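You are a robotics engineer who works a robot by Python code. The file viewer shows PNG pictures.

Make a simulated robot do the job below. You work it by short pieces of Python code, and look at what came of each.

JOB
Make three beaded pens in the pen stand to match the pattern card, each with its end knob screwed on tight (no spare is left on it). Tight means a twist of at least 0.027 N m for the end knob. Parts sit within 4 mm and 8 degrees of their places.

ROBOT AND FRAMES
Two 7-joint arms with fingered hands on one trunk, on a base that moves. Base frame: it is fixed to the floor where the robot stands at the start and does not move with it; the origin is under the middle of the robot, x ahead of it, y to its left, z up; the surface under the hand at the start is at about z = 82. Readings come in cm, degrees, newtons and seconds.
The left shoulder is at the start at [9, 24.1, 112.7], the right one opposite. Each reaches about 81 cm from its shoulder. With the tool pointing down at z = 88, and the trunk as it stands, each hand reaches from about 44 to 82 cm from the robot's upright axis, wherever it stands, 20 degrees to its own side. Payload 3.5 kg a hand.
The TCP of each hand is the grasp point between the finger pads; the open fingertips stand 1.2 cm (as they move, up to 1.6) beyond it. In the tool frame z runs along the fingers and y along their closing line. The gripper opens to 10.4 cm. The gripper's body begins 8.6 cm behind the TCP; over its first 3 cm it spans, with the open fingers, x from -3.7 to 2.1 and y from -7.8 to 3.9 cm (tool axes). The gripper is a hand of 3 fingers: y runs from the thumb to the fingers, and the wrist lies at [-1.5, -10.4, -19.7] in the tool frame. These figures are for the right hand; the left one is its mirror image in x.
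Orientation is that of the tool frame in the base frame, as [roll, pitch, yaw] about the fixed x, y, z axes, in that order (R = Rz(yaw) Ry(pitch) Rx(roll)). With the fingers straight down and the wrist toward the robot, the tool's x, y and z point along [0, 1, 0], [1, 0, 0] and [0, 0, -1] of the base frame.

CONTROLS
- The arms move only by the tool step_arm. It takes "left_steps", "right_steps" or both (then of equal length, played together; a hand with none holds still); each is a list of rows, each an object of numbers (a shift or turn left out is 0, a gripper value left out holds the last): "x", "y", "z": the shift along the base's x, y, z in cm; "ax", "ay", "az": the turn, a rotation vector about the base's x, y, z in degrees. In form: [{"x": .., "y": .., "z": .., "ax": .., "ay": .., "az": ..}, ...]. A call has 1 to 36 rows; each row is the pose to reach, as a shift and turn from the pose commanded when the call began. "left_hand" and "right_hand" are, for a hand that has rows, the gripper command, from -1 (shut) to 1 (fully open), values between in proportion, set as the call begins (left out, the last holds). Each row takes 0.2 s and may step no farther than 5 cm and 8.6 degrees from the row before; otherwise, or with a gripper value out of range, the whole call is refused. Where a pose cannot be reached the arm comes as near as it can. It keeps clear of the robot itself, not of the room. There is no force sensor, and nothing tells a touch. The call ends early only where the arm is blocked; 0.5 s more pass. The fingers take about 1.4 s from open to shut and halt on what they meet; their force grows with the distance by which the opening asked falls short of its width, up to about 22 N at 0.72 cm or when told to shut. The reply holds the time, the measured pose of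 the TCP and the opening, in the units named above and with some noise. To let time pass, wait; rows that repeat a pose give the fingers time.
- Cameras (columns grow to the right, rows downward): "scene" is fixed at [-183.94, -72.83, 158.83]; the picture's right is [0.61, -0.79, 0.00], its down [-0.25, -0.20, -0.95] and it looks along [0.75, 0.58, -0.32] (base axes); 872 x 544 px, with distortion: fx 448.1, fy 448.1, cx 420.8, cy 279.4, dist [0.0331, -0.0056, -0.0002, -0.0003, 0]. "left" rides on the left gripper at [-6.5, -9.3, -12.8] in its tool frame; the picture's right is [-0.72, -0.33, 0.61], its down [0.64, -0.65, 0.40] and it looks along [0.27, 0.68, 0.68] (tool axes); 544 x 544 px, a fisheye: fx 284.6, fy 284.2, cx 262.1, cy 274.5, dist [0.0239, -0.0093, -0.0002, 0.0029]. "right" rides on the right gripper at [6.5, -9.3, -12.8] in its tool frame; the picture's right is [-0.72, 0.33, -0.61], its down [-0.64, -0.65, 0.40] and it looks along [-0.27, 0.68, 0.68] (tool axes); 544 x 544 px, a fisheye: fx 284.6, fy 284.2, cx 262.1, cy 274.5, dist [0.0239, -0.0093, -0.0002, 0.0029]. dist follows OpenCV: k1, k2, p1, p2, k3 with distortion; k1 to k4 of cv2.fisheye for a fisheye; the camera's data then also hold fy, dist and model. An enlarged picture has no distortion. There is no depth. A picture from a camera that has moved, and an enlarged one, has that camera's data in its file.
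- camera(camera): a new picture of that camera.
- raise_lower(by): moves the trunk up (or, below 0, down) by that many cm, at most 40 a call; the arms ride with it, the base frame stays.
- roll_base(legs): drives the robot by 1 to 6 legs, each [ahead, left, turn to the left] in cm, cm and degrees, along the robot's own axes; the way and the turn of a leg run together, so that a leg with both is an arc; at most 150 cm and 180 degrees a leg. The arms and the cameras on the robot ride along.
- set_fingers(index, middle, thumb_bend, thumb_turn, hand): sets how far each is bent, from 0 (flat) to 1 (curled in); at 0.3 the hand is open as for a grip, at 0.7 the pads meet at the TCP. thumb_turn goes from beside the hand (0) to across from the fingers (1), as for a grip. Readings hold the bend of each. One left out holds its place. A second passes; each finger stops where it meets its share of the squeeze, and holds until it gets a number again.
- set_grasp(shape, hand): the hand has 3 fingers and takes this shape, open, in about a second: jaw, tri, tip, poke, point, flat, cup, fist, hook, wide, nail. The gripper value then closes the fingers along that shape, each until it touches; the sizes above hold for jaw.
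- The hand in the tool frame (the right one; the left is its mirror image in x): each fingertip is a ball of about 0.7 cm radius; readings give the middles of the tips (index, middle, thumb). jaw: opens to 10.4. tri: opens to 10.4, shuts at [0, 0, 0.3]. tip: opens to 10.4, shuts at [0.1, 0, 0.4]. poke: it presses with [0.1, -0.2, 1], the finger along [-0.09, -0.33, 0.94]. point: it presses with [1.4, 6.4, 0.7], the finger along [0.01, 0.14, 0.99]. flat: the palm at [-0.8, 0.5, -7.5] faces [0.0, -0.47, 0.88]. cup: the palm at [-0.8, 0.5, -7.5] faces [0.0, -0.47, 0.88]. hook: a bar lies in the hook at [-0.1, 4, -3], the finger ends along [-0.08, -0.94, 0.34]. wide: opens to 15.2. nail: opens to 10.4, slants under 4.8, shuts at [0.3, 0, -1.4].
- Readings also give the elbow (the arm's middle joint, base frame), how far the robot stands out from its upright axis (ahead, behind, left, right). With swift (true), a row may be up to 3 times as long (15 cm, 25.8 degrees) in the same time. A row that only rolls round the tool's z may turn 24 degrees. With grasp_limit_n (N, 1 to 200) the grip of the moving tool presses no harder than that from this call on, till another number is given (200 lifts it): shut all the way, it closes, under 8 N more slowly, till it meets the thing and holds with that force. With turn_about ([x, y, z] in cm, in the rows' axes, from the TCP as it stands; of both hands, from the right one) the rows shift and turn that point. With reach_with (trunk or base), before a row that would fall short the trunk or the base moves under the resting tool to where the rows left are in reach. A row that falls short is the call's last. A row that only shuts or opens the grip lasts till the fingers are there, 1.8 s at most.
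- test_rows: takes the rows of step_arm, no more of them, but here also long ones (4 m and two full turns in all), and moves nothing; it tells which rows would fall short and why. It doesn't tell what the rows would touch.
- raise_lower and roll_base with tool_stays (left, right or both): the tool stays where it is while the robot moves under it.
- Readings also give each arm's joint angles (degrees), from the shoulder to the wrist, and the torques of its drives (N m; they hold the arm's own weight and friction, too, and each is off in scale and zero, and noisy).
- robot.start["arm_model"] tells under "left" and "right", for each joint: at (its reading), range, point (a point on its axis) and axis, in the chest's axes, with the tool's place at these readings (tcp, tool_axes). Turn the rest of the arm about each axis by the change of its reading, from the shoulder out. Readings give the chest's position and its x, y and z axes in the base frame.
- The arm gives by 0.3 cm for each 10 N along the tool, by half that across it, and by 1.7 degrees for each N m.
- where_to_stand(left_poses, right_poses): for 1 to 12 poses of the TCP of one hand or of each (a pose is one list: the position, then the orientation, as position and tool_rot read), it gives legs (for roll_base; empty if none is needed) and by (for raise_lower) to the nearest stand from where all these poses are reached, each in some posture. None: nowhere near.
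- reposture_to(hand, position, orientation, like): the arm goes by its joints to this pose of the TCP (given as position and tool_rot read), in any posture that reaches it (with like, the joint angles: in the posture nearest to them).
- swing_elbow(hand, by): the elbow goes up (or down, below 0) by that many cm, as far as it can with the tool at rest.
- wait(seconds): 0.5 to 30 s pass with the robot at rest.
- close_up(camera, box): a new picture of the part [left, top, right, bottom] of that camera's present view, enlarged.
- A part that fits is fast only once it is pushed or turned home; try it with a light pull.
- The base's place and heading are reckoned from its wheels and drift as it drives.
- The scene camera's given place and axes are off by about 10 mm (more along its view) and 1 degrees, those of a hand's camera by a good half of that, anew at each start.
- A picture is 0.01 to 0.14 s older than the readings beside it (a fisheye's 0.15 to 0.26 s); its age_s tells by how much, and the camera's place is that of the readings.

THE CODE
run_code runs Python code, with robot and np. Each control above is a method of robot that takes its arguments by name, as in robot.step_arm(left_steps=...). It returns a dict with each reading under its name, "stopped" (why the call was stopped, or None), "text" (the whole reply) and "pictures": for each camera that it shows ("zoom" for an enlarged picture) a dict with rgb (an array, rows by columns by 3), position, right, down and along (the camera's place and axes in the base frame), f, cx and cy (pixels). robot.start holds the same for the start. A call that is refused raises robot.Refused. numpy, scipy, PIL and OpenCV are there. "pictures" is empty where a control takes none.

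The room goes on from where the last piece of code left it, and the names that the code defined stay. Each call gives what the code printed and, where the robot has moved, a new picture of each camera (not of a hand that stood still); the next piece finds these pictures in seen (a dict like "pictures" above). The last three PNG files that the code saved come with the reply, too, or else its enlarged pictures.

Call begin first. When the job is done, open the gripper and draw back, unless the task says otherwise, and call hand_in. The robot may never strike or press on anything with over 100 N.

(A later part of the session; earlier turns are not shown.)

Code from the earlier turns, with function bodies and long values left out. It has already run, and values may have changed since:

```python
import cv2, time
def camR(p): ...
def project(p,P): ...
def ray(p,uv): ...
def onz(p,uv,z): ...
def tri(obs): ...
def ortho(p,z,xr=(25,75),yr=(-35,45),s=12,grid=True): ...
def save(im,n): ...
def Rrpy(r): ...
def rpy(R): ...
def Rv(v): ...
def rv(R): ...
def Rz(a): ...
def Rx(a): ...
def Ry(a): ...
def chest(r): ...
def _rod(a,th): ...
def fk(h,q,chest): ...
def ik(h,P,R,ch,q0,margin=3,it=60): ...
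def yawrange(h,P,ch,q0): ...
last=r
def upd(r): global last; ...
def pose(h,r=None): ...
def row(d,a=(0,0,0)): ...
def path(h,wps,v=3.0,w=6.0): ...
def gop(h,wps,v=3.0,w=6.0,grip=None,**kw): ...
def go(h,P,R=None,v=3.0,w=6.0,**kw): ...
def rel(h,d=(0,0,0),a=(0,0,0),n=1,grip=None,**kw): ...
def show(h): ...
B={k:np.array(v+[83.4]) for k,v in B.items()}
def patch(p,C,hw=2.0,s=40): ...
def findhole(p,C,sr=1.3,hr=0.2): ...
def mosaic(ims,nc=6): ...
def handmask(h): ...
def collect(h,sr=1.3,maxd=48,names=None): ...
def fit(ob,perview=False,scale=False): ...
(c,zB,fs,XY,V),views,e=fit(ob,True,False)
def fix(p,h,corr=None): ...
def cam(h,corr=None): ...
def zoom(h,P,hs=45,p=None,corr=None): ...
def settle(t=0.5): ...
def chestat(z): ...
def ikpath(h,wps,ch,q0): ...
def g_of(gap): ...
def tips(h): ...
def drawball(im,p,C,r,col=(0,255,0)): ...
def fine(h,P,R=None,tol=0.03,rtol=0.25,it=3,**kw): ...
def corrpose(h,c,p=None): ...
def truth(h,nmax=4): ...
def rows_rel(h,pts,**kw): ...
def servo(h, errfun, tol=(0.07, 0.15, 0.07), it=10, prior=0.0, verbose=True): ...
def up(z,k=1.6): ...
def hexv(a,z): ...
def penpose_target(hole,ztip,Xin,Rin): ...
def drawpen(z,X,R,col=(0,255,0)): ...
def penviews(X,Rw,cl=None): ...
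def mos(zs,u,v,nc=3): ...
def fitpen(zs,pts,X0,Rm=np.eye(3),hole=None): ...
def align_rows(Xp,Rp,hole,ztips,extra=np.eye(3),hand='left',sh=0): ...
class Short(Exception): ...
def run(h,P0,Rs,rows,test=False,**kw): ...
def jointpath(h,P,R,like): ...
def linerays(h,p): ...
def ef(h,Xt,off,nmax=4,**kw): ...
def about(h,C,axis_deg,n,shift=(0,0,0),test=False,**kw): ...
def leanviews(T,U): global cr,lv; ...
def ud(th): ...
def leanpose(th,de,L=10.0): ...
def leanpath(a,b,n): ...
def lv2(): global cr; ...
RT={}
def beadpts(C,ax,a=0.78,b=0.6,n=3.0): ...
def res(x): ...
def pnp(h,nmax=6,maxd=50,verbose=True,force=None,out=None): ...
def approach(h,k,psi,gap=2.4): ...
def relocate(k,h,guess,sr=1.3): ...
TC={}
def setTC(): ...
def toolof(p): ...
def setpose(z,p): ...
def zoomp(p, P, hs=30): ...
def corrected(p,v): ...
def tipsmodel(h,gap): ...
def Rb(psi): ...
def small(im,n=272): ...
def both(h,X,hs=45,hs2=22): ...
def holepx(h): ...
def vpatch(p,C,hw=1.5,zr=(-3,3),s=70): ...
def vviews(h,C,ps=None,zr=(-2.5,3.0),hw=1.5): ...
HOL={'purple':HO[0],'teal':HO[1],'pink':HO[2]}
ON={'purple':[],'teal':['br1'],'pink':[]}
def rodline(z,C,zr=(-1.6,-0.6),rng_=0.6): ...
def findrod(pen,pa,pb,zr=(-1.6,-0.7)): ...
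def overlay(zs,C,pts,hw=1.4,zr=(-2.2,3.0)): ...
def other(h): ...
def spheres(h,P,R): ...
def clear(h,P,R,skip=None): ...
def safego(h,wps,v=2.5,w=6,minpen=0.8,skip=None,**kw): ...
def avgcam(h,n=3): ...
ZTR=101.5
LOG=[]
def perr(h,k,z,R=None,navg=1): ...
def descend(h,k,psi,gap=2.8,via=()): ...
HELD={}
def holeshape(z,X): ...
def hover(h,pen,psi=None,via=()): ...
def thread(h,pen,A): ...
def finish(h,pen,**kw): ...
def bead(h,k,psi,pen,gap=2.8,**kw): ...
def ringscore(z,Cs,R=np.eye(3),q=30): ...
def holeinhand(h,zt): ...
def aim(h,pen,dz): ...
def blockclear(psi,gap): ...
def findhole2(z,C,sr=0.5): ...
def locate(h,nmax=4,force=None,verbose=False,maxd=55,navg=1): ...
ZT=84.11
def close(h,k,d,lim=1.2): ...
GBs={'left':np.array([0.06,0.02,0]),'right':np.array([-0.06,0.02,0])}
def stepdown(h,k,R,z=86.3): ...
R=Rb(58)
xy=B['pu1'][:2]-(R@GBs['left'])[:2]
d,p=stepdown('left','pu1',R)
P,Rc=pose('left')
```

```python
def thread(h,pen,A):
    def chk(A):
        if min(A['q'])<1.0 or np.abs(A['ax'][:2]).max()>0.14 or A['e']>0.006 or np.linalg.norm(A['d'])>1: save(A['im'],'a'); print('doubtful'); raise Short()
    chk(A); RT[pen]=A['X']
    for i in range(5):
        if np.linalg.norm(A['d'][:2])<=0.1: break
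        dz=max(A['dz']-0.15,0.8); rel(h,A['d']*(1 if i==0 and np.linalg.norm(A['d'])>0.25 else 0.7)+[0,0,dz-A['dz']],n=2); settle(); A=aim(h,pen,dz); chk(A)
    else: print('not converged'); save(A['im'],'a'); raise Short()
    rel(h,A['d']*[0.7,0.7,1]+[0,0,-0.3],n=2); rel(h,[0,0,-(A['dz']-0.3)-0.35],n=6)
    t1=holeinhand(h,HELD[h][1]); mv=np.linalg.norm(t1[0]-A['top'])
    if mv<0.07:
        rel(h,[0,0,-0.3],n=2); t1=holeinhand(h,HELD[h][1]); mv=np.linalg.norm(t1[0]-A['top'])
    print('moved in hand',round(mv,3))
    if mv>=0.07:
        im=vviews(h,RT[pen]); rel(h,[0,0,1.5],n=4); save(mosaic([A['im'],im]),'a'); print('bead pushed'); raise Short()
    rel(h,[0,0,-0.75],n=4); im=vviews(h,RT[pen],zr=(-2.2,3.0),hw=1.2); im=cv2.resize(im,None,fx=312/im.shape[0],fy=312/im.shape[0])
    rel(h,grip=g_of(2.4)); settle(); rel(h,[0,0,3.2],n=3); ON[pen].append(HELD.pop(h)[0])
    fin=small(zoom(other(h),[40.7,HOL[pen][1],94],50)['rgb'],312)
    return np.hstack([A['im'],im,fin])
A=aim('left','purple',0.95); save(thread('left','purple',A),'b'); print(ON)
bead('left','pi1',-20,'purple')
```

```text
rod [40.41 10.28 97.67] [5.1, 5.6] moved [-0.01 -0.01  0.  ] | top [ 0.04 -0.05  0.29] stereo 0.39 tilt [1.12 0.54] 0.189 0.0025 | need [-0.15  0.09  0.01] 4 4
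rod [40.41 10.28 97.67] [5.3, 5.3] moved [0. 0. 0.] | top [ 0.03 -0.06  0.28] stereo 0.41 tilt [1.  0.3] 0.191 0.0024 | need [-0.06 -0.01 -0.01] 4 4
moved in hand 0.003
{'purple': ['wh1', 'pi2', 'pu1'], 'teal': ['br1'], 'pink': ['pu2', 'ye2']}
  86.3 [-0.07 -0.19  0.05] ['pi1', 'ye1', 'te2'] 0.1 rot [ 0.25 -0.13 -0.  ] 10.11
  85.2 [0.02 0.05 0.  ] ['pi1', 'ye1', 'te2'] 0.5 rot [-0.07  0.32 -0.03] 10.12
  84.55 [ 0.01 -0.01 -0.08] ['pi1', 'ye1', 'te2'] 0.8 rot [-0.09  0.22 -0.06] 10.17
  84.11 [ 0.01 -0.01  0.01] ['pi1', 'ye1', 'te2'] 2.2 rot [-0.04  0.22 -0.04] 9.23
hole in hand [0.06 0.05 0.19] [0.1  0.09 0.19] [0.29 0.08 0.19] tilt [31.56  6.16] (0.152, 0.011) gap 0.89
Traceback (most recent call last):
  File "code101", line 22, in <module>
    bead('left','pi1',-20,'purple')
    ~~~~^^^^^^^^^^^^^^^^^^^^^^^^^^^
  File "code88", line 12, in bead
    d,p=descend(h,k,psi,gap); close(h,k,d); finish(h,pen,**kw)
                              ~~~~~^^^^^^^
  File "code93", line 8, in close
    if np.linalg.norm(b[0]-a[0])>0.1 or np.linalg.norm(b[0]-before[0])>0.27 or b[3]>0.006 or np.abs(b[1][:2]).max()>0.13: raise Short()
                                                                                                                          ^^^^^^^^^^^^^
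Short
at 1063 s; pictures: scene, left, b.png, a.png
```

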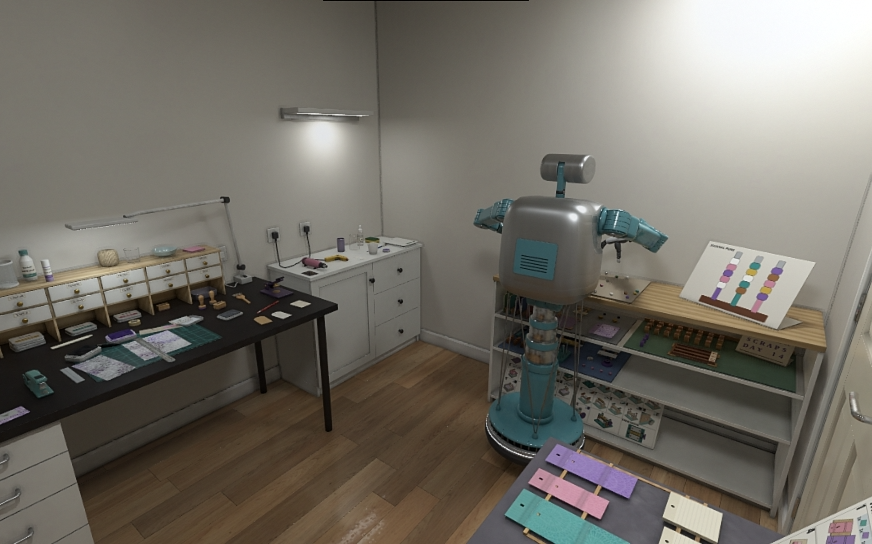

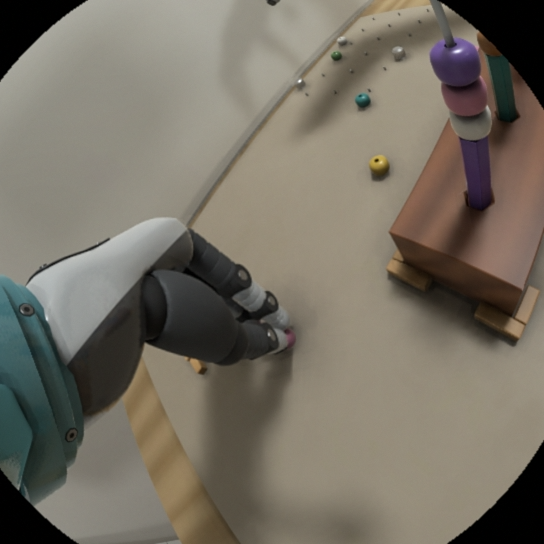

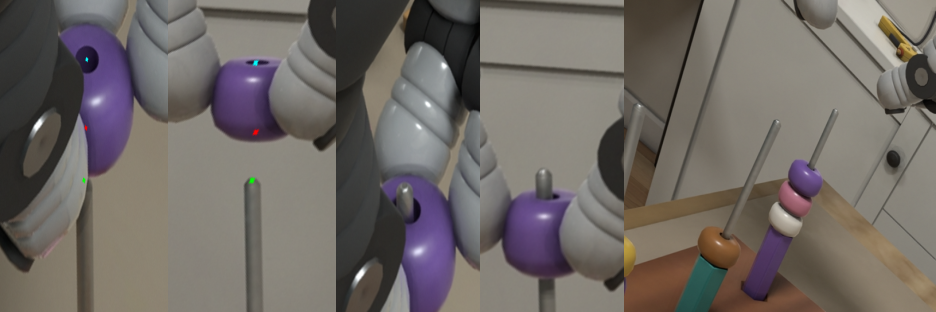

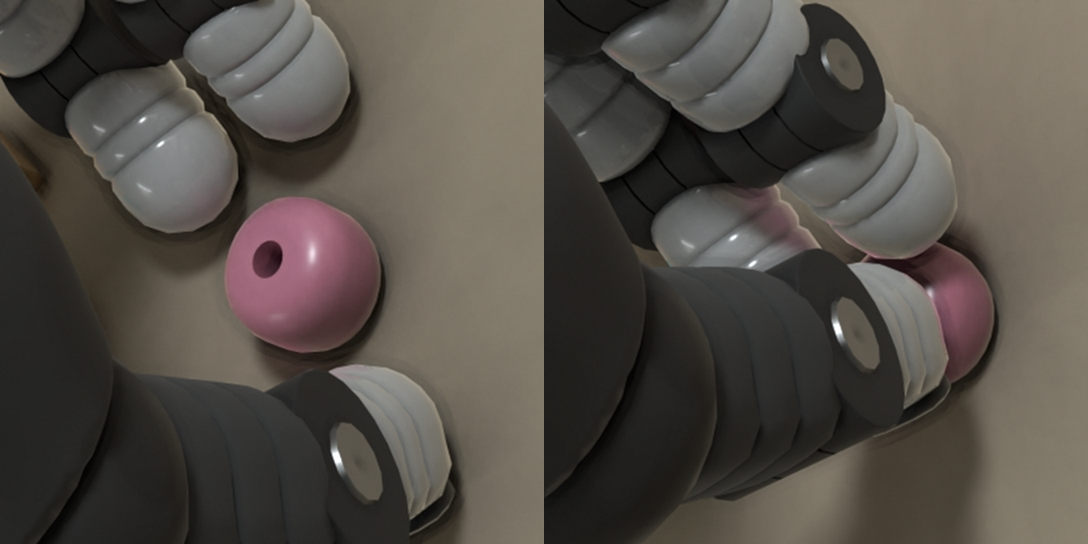

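```python
print(B); print(RT); print(ON); print(HELD)
print(pose('left')); print(pose('right'))
```

```text
{'pu3': array([ 36.74, -25.33,  83.91]), 'te1': array([51.68, 25.06, 83.91]), 'te2': array([56.16, -0.83, 83.91]), 'te3': array([ 48.28, -26.8 ,  83.91]), 'pi1': array([48.86, 22.15, 83.91]), 'pi3': array([ 46.69, -10.2 ,  83.91]), 'br2': array([ 41.95, -23.17,  83.91]), 'ye1': array([49.95,  7.29, 83.91]), 'ye3': array([ 44.28, -26.86,  83.91]), 'wh2': array([ 68.63, -16.88,  83.91]), 'wh3': array([ 36.22, -18.1 ,  83.91]), 'gr': array([ 66.81, -11.95,  83.91])}
{'purple': array([40.41, 10.28, 97.67]), 'teal': array([40.97,  4.2 , 97.67]), 'pink': array([40.42, -2.35, 97.67])}
{'purple': ['wh1', 'pi2', 'pu1'], 'teal': ['br1'], 'pink': ['pu2', 'ye2']}
{}
(array([48.8 , 22.02, 85.26]), array([[ 0.34,  0.94,  0.  ],
       [ 0.94, -0.34,  0.  ],
       [ 0.  ,  0.  , -1.  ]]))
(array([58.31, -8.34, 95.73]), array([[-1.  ,  0.09,  0.02],
       [ 0.09,  0.98,  0.17],
       [-0.  ,  0.18, -0.98]]))
at 1063 s; pictures: none, as the robot has not moved
```

```python
save(np.hstack([small(zoom('left',B['pi1'],70)['rgb'],544), small(zoom('right',B['pi1'],30)['rgb'],544)]),'a')
```

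```text
at 1066 s; pictures: a.png
```

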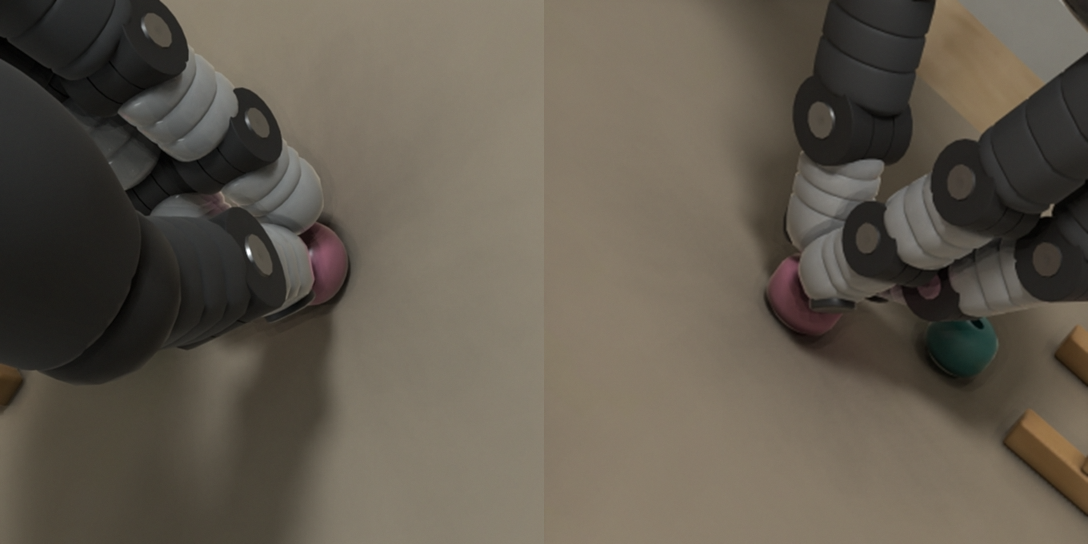

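```python
rel('left',[0,0,2.5],n=4); rel('left',grip=g_of(2.8)); settle()
old=B.pop('pi1')
p=locate('left',4,verbose=True,navg=3); z=zoomp(p,old,45)
X,sc,r,e=findhole2(z,old,0.9); print(X,sc,r,e, holeshape(z,X))
B['pi1']=old
save(np.hstack([small(z['rgb'],544), small(zoom('right',old,30)['rgb'],544)]),'a')
```

```text
loc left ['ye1', 'te2', 'gr', 'wh2'] [-0.07  0.    0.08 -0.04 -0.03  0.01] maxres 0.8
[48.6  22.07 83.91] 0.8655118 0.19273318583190968 0.001837798442210159 (array([48.6 , 22.07, 83.91]), array([0.01, 0.01, 1.  ]), np.float64(0.19369495343790852), 0.0020274868612247254)
at 1076 s; pictures: scene, left, a.png
```

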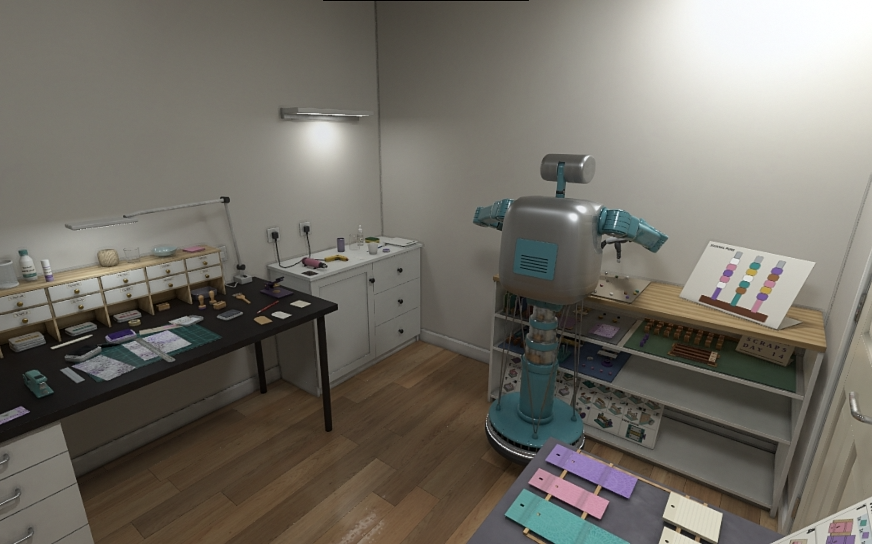

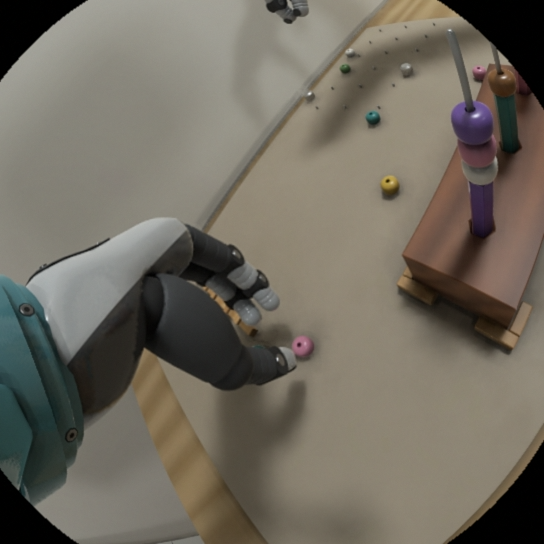

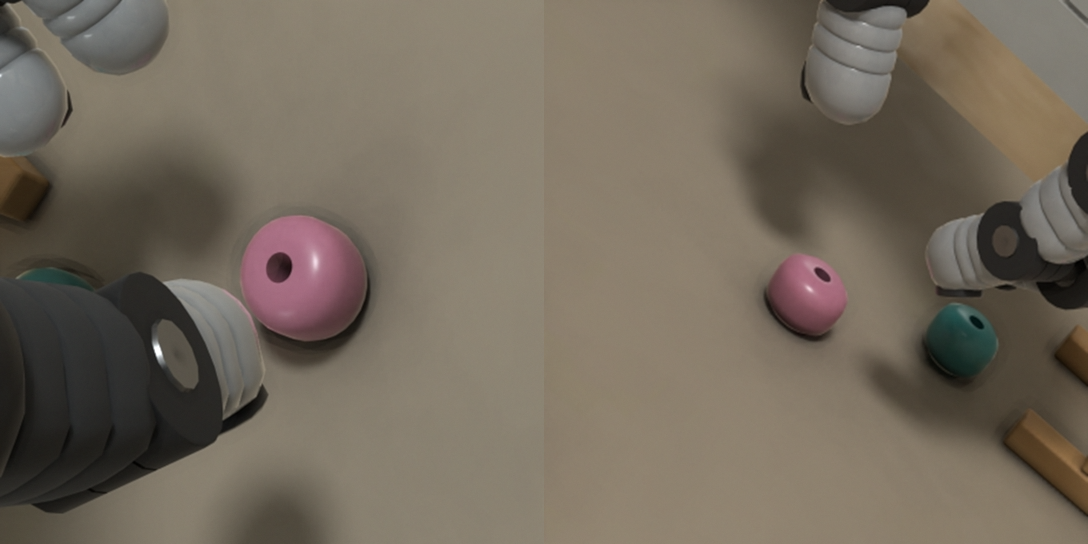

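```python
B['pi1']=X.copy()
R=Rb(-20); xy=B['pi1'][:2]-(R@GBs['left'])[:2]
go('left',np.r_[xy,86.3],R,v=0.6,grasp_limit_n=1.5); settle()
ZT=84.14
d,p=stepdown('left','pi1',R)
print(d, holeinhand('left',ZT-d[2]-zB)[:4], tips('left'))
save(np.hstack([small(zoom('left',B['pi1'],45)['rgb'],544), small(zoom('right',B['pi1'],20)['rgb'],544)]),'a')
```

```text
86.3 [ 0.22 -0.1  -0.01] ['pi1', 'ye1', 'te2'] 0.5 rot [-0.1   0.12 -0.01] [10.04, 3.03, 5.51, 1.92]
  85.2 [-0.08 -0.04 -0.09] ['pi1', 'ye1', 'te2'] 0.6 rot [-0.13  0.07 -0.03] [10.17, 3.64, 4.73, 1.97]
  84.55 [-0.   -0.09  0.05] ['pi1', 'ye1', 'te2'] 0.2 rot [-0.12  0.09 -0.04] [10.32, 3.33, 5.14, 1.93]
  84.14 [ 0.04  0.   -0.02] ['pi1', 'ye1', 'te2'] 0.4 rot [-0.15  0.08 -0.06] [9.73, 3.48, 4.49, 2.02]
[ 0.04  0.   -0.02] (array([0.06, 0.08, 0.24]), array([-0.01, -0.02,  1.  ]), 0.195, 0.0018) [[50.09 20.31 83.68]
 [50.78 22.12 83.71]
 [46.35 22.65 83.72]]
at 1096 s; pictures: scene, left, a.png
```

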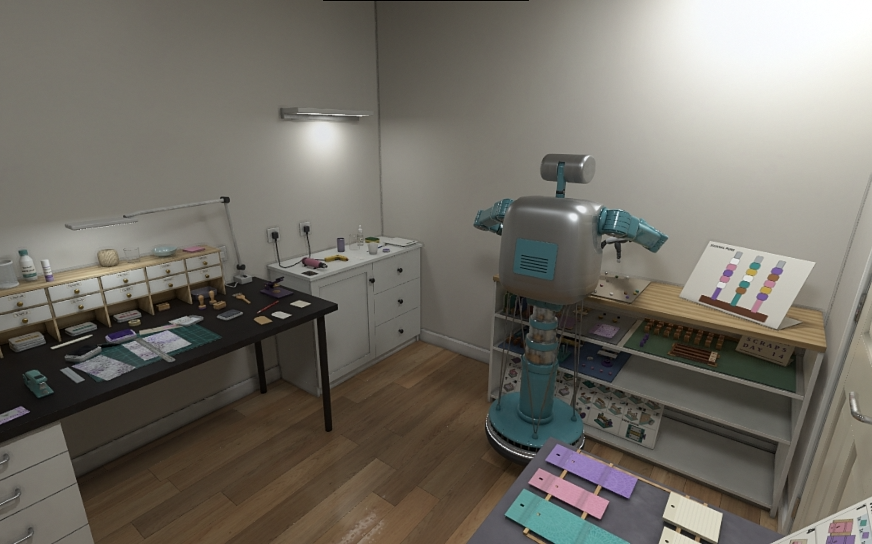

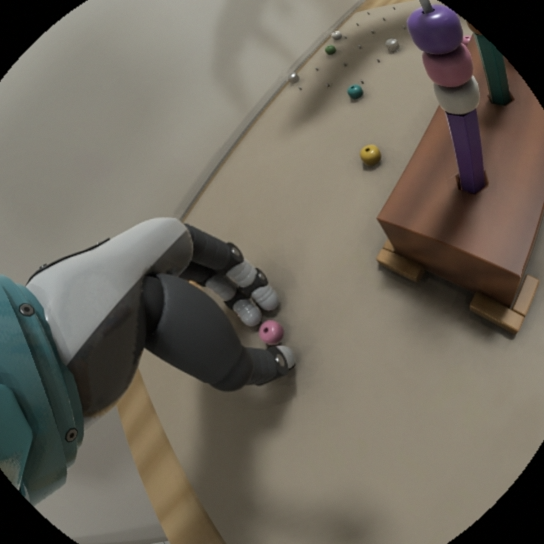

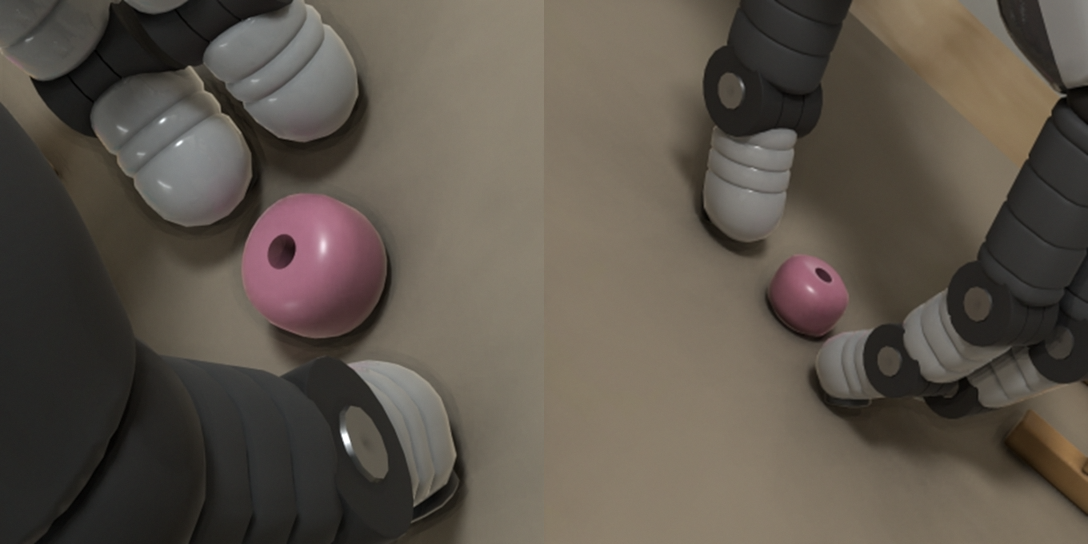

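```python
def close(h,k,d,lim=1.5):
    zt=ZT-d[2]-zB; before=holeinhand(h,zt)
    if last[h+'_finger_gap']>2.3: rel(h,grip=g_of(1.7)); settle()
    rel(h,grip=-1,grasp_limit_n=lim); settle(1.0); a=holeinhand(h,zt); print('closed gap',last[h+'_finger_gap'],last[h+'_joint torques'][0],a[0])
    rel(h,[0,0,0.3],n=4); settle(); rel(h,[0,0,0.9],n=4); b=holeinhand(h,zt); print('hole in hand',before[0],a[0],b[0],'tilt',np.degrees(b[1][:2]),b[2:4],'gap',last[h+'_finger_gap'])
    LOG[:]=[small(b[4]['rgb'],312)]; save(mosaic([before[4]['rgb'],b[4]['rgb']]),'a')
    if np.linalg.norm(b[0]-a[0])>0.1 or np.linalg.norm(b[0]-before[0])>0.27 or b[3]>0.006 or np.abs(b[1][:2]).max()>0.13: raise Short()
    HELD[h]=(k,zt); B.pop(k)
close('left','pi1',d)
```

```text
closed gap 1.93 9.27 [0.1  0.17 0.24]
hole in hand [0.1  0.07 0.24] [0.1  0.17 0.24] [-0.01 -0.17  0.24] tilt [-1.37  2.04] (0.191, 0.0023) gap 0.94
Traceback (most recent call last):
  File "code106", line 9, in <module>
    close('left','pi1',d)
    ~~~~~^^^^^^^^^^^^^^^^
  File "code106", line 7, in close
    if np.linalg.norm(b[0]-a[0])>0.1 or np.linalg.norm(b[0]-before[0])>0.27 or b[3]>0.006 or np.abs(b[1][:2]).max()>0.13: raise Short()
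                                                                                                                          ^^^^^^^^^^^^^
Short
at 1112 s; pictures: scene, left, a.png
```

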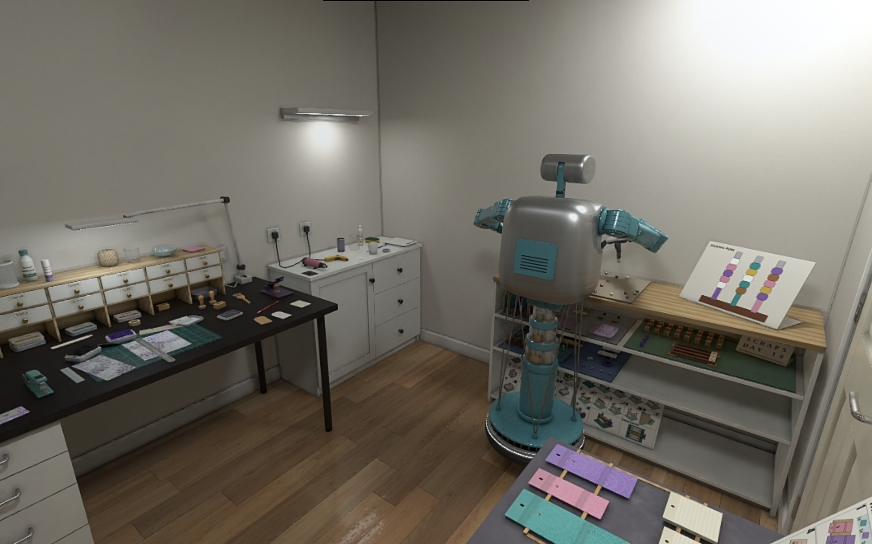

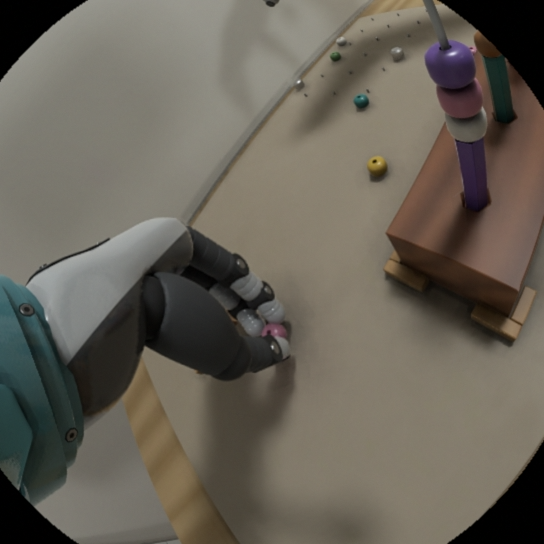

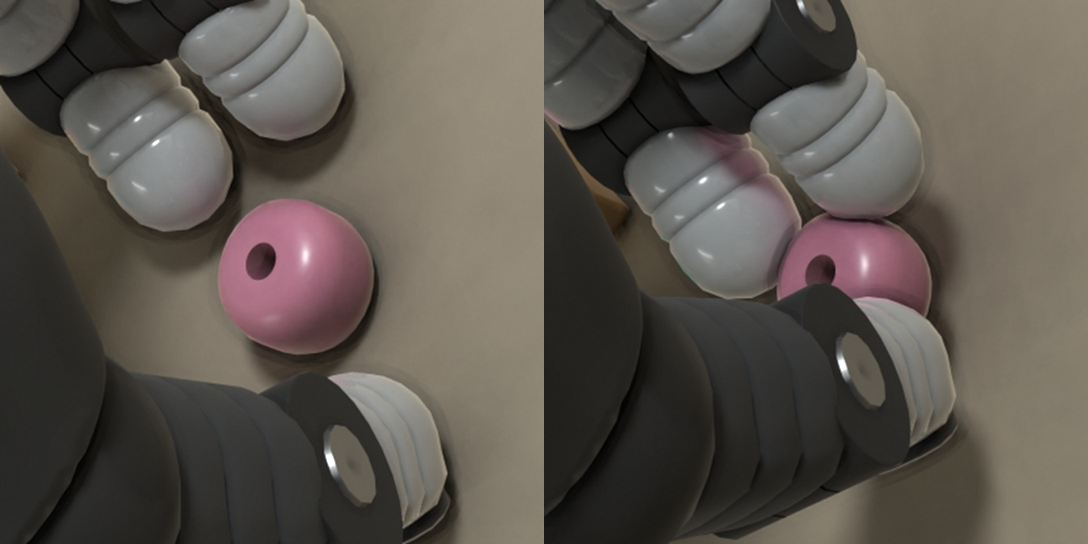

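```python
pa=locate('left',3); P,R=toolof(pa); print(P,tips('left'))
pb=locate('right',4,verbose=True)
zb=zoomp(pb,P-[0,0,0.8],16); za=zoomp(pa,P-[0,0,0.5],42)
save(np.hstack([small(za['rgb'],544), small(zb['rgb'],544)]),'a')
```

```text
[48.67 21.92 85.23] [[49.29 20.87 84.86]
 [50.17 22.33 84.97]
 [47.52 22.37 84.94]]
loc right ['pi3', 'wh2', 'te2', 'ye1'] [-0.    0.05 -0.09 -0.08 -0.03 -0.08] maxres 0.7
at 1118 s; pictures: a.png
```

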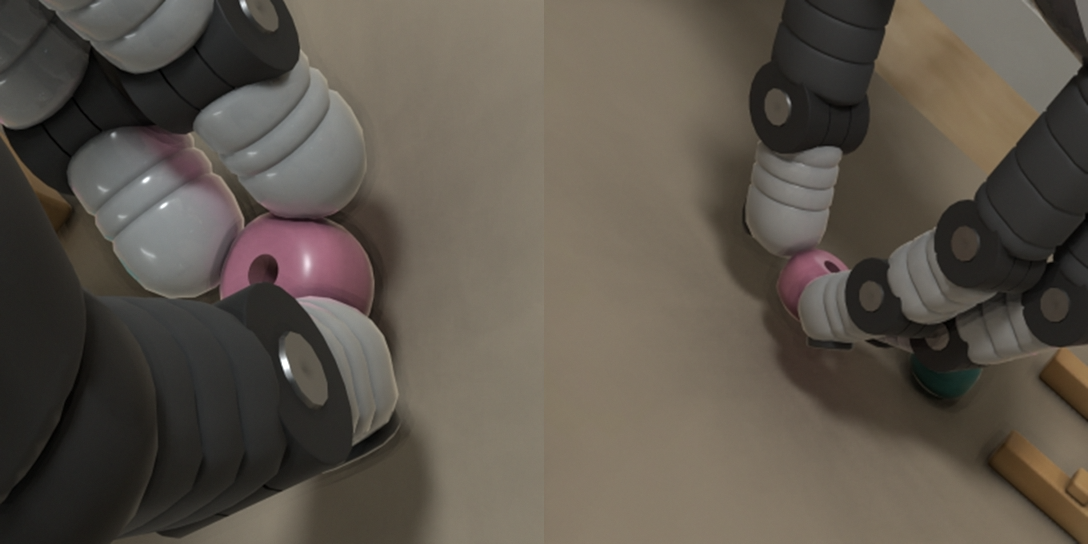

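```python
h='left'
top,ax,r,e,z=holeinhand(h,0.3); c=TC[h][0]; zz=np.arange(0.05,1.0,0.02)
Ts=c+np.outer((zz-c[2])/(top[2]-c[2]),top-c); sc=ringscore(zb,P+Ts@R.T,q=35); print(np.c_[zz,sc][np.argsort(-sc)[:5]], top, ax)
tp=(tips(h)-pose(h)[0])@pose(h)[1]; print(tp)
# centre of a 0.78 ball touching three 0.7 balls
for zt in (0.24,0.35,0.45,0.55):
    T=c+(zt-c[2])/(top[2]-c[2])*(top-c); print(zt,T,np.linalg.norm(tp-(T+0.58*ax),axis=1))
im=zb['rgb'].copy()
for zt in (0.2,0.4,0.6):
    T=c+(zt-c[2])/(top[2]-c[2])*(top-c); u,v=project(zb,P+R@T); cv2.circle(im,(int(u),int(v)),2,(0,255,0),-1)
save(im,'a')
```

```text
[[0.41 0.55]
 [0.39 0.47]
 [0.37 0.38]
 [0.43 0.37]
 [0.35 0.21]] [ 0.02 -0.13  0.3 ] [-0.06  0.03  1.  ]
[[-0.8   0.91  0.35]
 [ 0.87  1.24  0.25]
 [ 0.01 -1.27  0.27]]
0.24 [-0.01 -0.17  0.24] [1.39 1.77 1.24]
0.35 [ 0.04 -0.1   0.35] [1.4  1.72 1.36]
0.45 [ 0.09 -0.03  0.45] [1.43 1.68 1.47]
0.55 [0.14 0.04 0.55] [1.47 1.66 1.58]
at 1121 s; pictures: a.png
```

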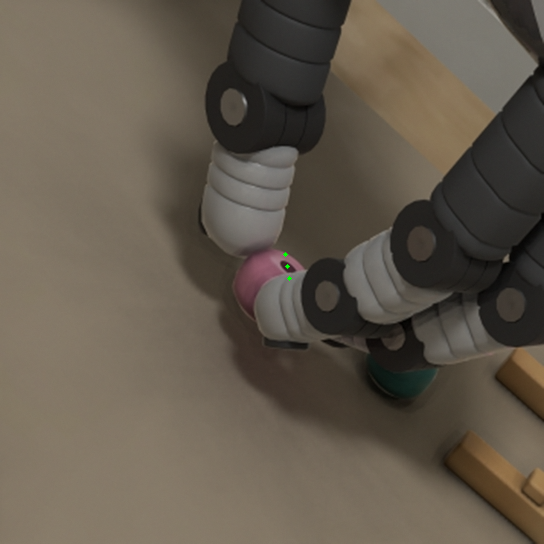

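```python
t0=holeinhand('left',0.41)[0]
for i in range(2):
    rel('left',[0,0,1.0],n=1); rel('left',[0,0,-1.0],n=1); print(holeinhand('left',0.41)[0]-t0,last['left_finger_gap'])
settle(5); print(holeinhand('left',0.41)[0]-t0,last['left_finger_gap'])
```

```text
[-0.  0.  0.] 0.94
[-0.  0.  0.] 0.94
[ 0. -0.  0.] 0.94
at 1134 s; pictures: scene, 2545_zoom.png, 2549_zoom.png, 2552_zoom.png
```

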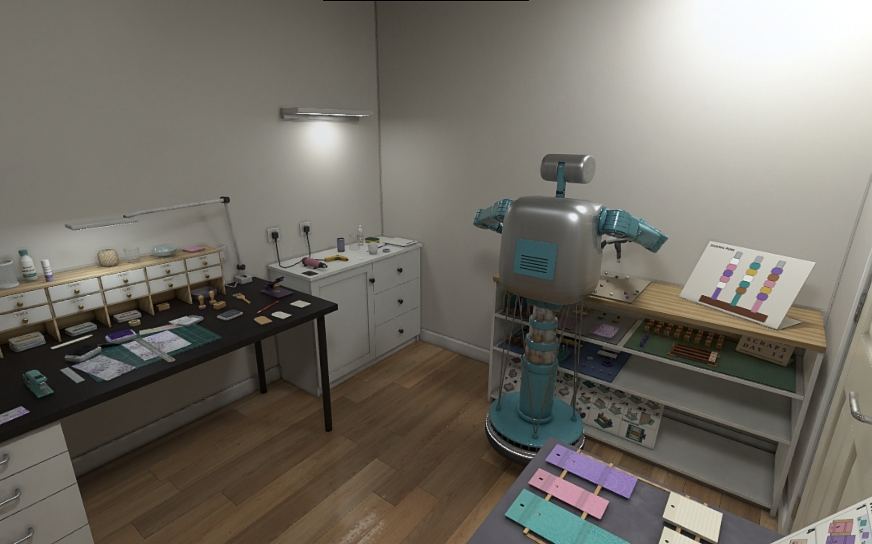

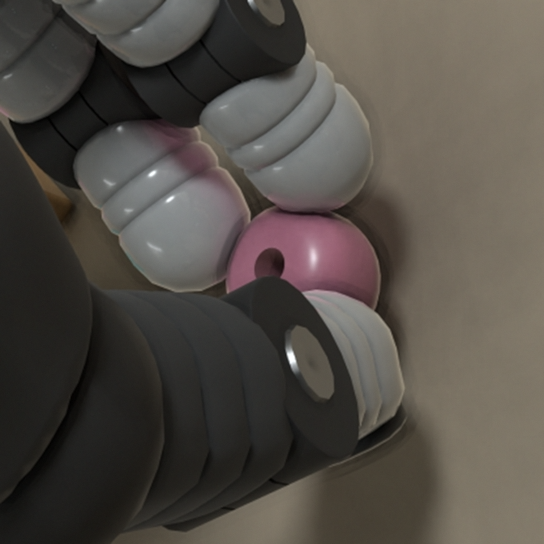

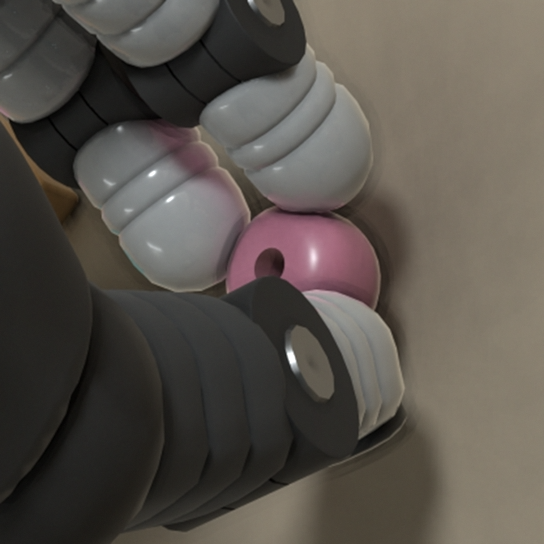

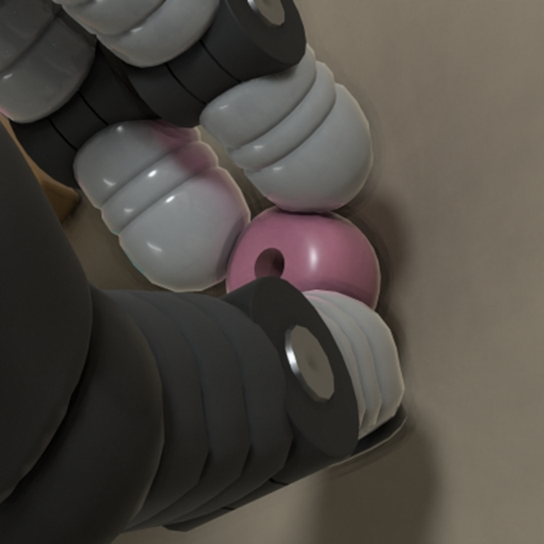

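```python
HELD['left']=('pi1',0.41); B.pop('pi1')
finish('left','purple')
```

```text
rod [40.45 10.54 97.67] [5.2, 5.4] moved [0.04 0.26 0.  ] | top [ 0.1  -0.03  0.49] stereo 0.28 tilt [0.28 3.44] 0.186 0.0027 | need [0.06 0.02 0.11] 4 4
moved in hand 0.01
{'purple': ['wh1', 'pi2', 'pu1', 'pi1'], 'teal': ['br1'], 'pink': ['pu2', 'ye2']}
at 1159 s; pictures: scene, left, a.png
```

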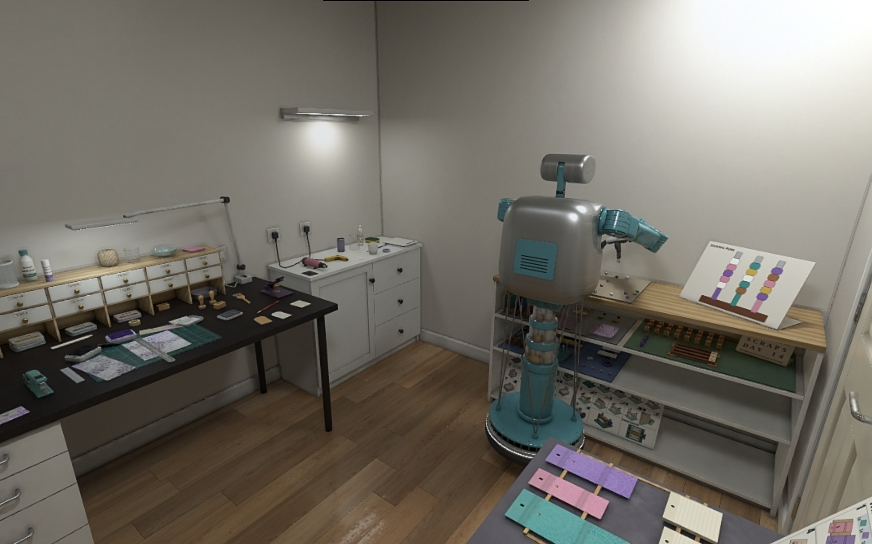

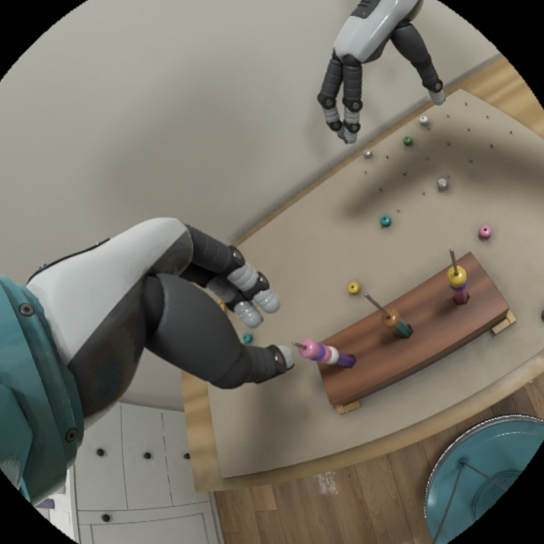

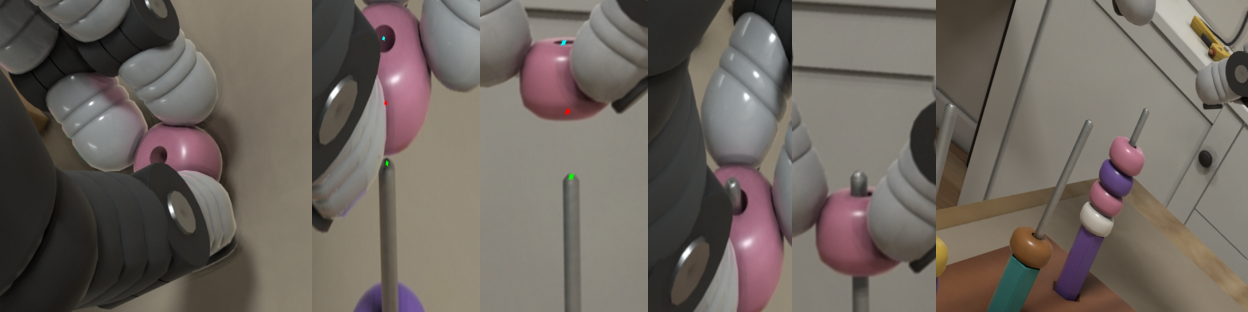

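```python
pb=locate('right',4)
z=zoomp(pb,[52,25,83],40)
im,W=patch(z,np.array([52,25,82.8]),6,45)
save(np.hstack([im, small(z['rgb'],im.shape[0])]),'a')
for psi in (-60,-80,-100,-120):
    R=Rb(psi); print(psi, clear('left',np.r_[B['te1'][:2],84.2],R), gop('left',[([51.68,25.06,101],R),([51.68,25.06,84.2],R)],v=5,w=8,test=True)[:150])
```

```text
-60 {'pens': 14.5, 'stand': 10.3, 'xmax': 55.6, 'hand': 23.8} every row is in reach
left fingertips at the last pose, as now bent (base frame): [[51.8, 23.0, 83.8], [53.4, 23.9, 83.9], [50.7, 26.9, 83.9]]
-80 {'pens': 13.3, 'stand': 9.1, 'xmax': 56.6, 'hand': 23.5} every row is in reach
left fingertips at the last pose, as now bent (base frame): [[51.1, 23.1, 83.8], [52.9, 23.4, 83.9], [51.4, 27.1, 83.9]]
-100 {'pens': 12.5, 'stand': 8.4, 'xmax': 60.3, 'hand': 23.5} every row is in reach
left fingertips at the last pose, as now bent (base frame): [[50.4, 23.4, 83.8], [52.2, 23.1, 83.9], [52.1, 27.1, 83.9]]
-120 {'pens': 12.4, 'stand': 8.4, 'xmax': 63.5, 'hand': 23.7} every row is in reach
left fingertips at the last pose, as now bent (base frame): [[49.9, 23.9, 83.8], [51.5, 23.0, 83.9], [52.7, 26.8, 83.9]]
at 1166 s; pictures: scene, a.png
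```

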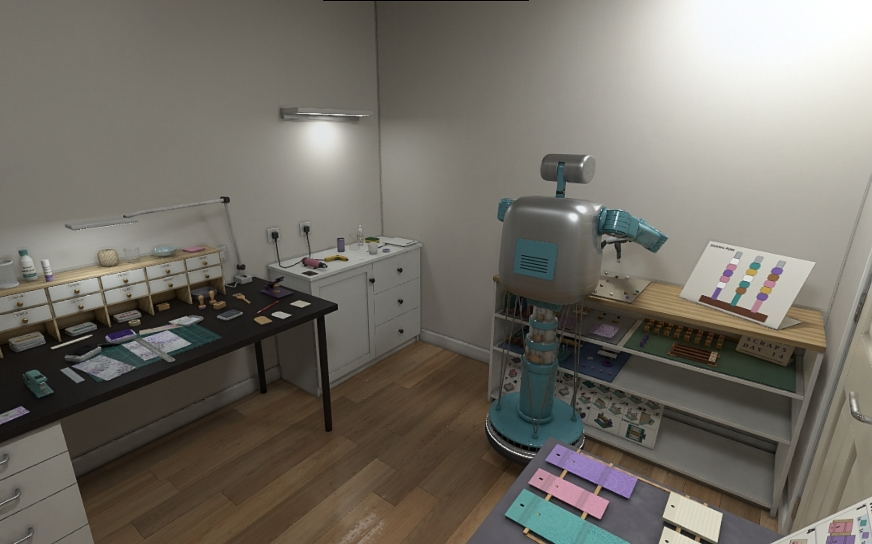

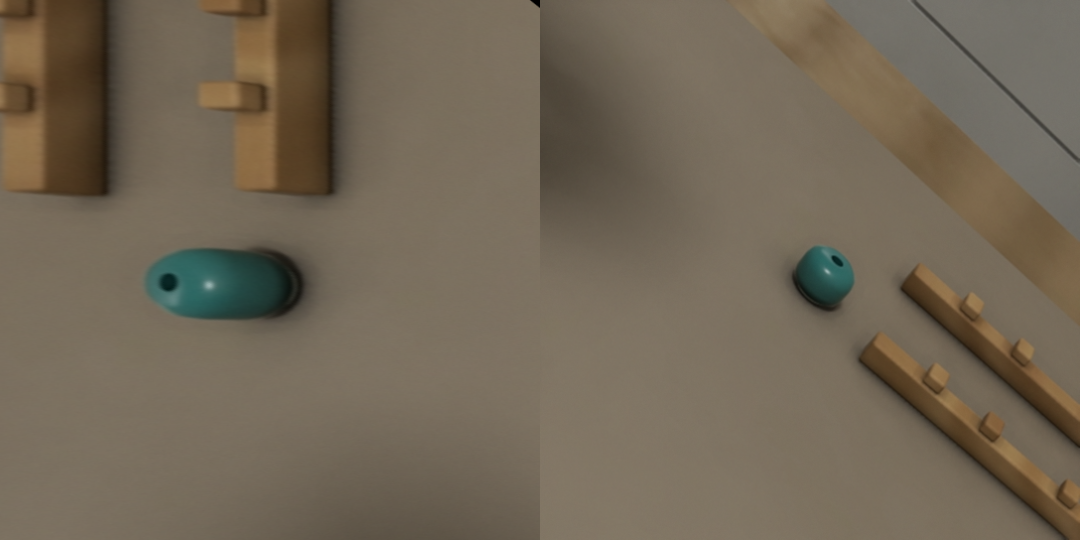

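```python
def close(h,k,d,lim=1.5):
    zt=ZT-d[2]-zB; before=holeinhand(h,zt)
    if last[h+'_finger_gap']>2.3: rel(h,grip=g_of(1.7)); settle()
    rel(h,grip=-1,grasp_limit_n=lim); settle(); print('closed gap',last[h+'_finger_gap'],last[h+'_joint torques'][0])
    for i in range(6):
        if last[h+'_finger_gap']<1.42: break
        rel(h,[0,0,0.05]); settle(0.8); zt+=0.04; print('  eased: gap',last[h+'_finger_gap'],last[h+'_joint torques'][0])
    a=holeinhand(h,zt)
    rel(h,[0,0,0.3],n=3); rel(h,[0,0,0.9],n=3); b=holeinhand(h,zt); print('hole in hand',before[0],a[0],b[0],'tilt',np.degrees(b[1][:2]),b[2:4],'gap',last[h+'_finger_gap'])
    LOG[:]=[small(b[4]['rgb'],312)]; save(mosaic([before[4]['rgb'],b[4]['rgb']]),'a')
    if np.linalg.norm(b[0]-a[0])>0.1 or np.linalg.norm(b[0]-before[0])>0.3 or b[3]>0.006 or np.abs(b[1][:2]).max()>0.13: raise Short()
    HELD[h]=(k,zt); B.pop(k)
d,p=descend('left','te1',-100)
close('left','te1',d)
```

```text
86.3 [ 0.11 -0.09  0.17] ['te1'] 0.0 rot [ 0.01 -0.42 -0.49] 13.17
  85.2 [ 0.02 -0.07  0.02] ['te1'] 0.0 rot [-0.21  0.07  0.07] 13.54
  84.55 [ 0.05  0.03 -0.17] ['te1'] 0.1 rot [-0.28  0.08  0.07] 13.65
  84.14 [-0.02 -0.08 -0.08] ['te1', 'ye1'] 0.2 rot [-0.25 -0.01  0.05] 13.27
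  fix [-0.01 -0.08  0.  ] 13.39
  fix [-0.01 -0.08  0.  ] 13.26
  fix [-0.03  0.11  0.04] 13.52
closed gap 0.91 12.98
hole in hand [ 0.01 -0.09  0.19] [0.03 0.06 0.19] [0.01 0.09 0.19] tilt [ 0.9 -2.9] (0.193, 0.0017) gap 1.02
at 1204 s; pictures: scene, left, a.png
```

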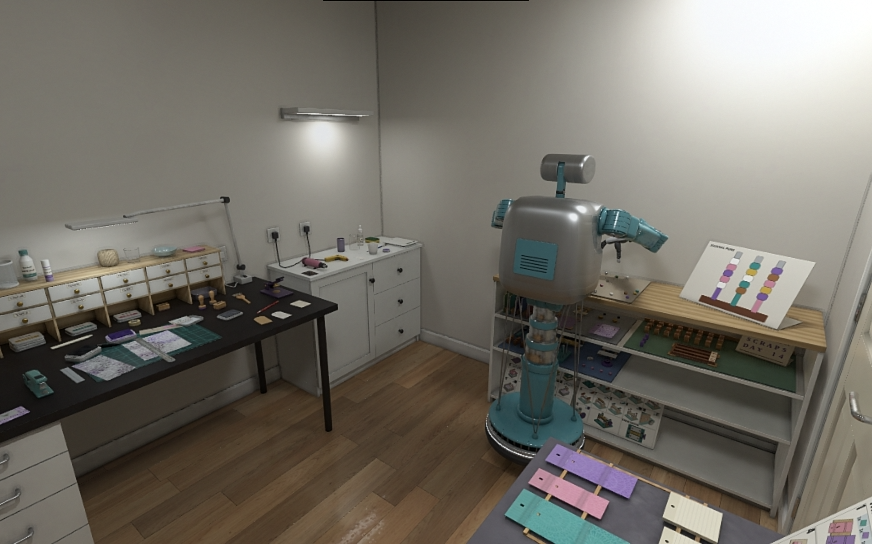

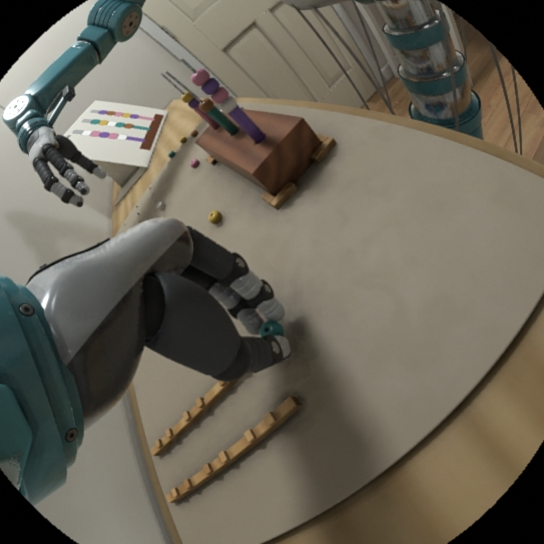

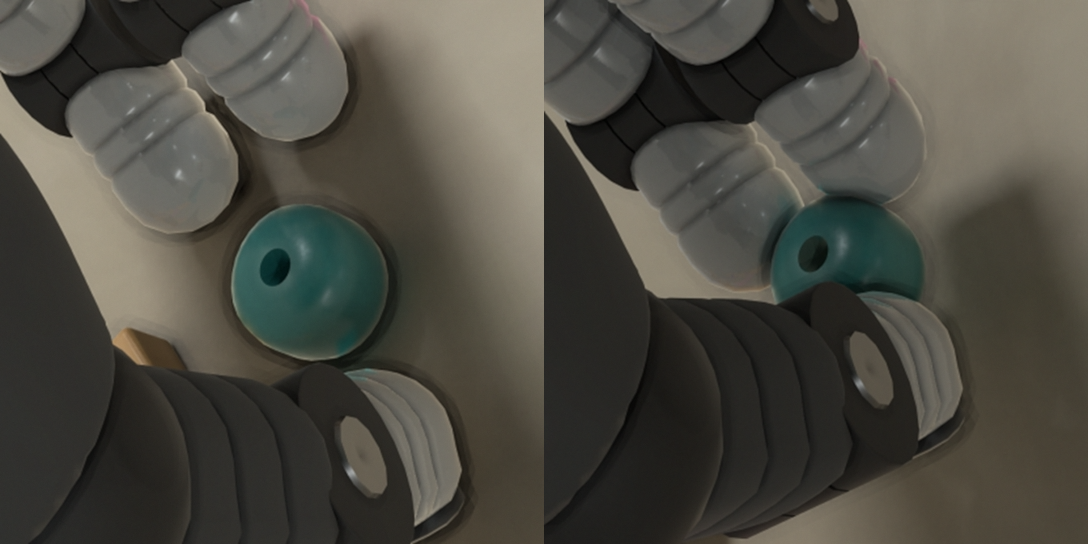

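```python
finish('left','teal',via=[(np.array([48,18,ZTR]),Rb(-10))])
```

```text
rod [40.97  4.22 97.67] [5.2, 5.0] moved [-0.    0.02  0.  ] | top [0.02 0.08 0.21] stereo 0.62 tilt [-0.24 -3.81] 0.192 0.0024 | need [0.38 0.13 0.01] 4 4
rod [40.97  4.22 97.67] [4.5, 4.6] moved [ 0. -0.  0.] | top [0.02 0.09 0.22] stereo 0.67 tilt [-0.38 -3.77] 0.193 0.0017 | need [-0.02 -0.03 -0.01] 4 4
moved in hand 0.001
{'purple': ['wh1', 'pi2', 'pu1', 'pi1'], 'teal': ['br1', 'te1'], 'pink': ['pu2', 'ye2']}
at 1240 s; pictures: scene, left, a.png
```

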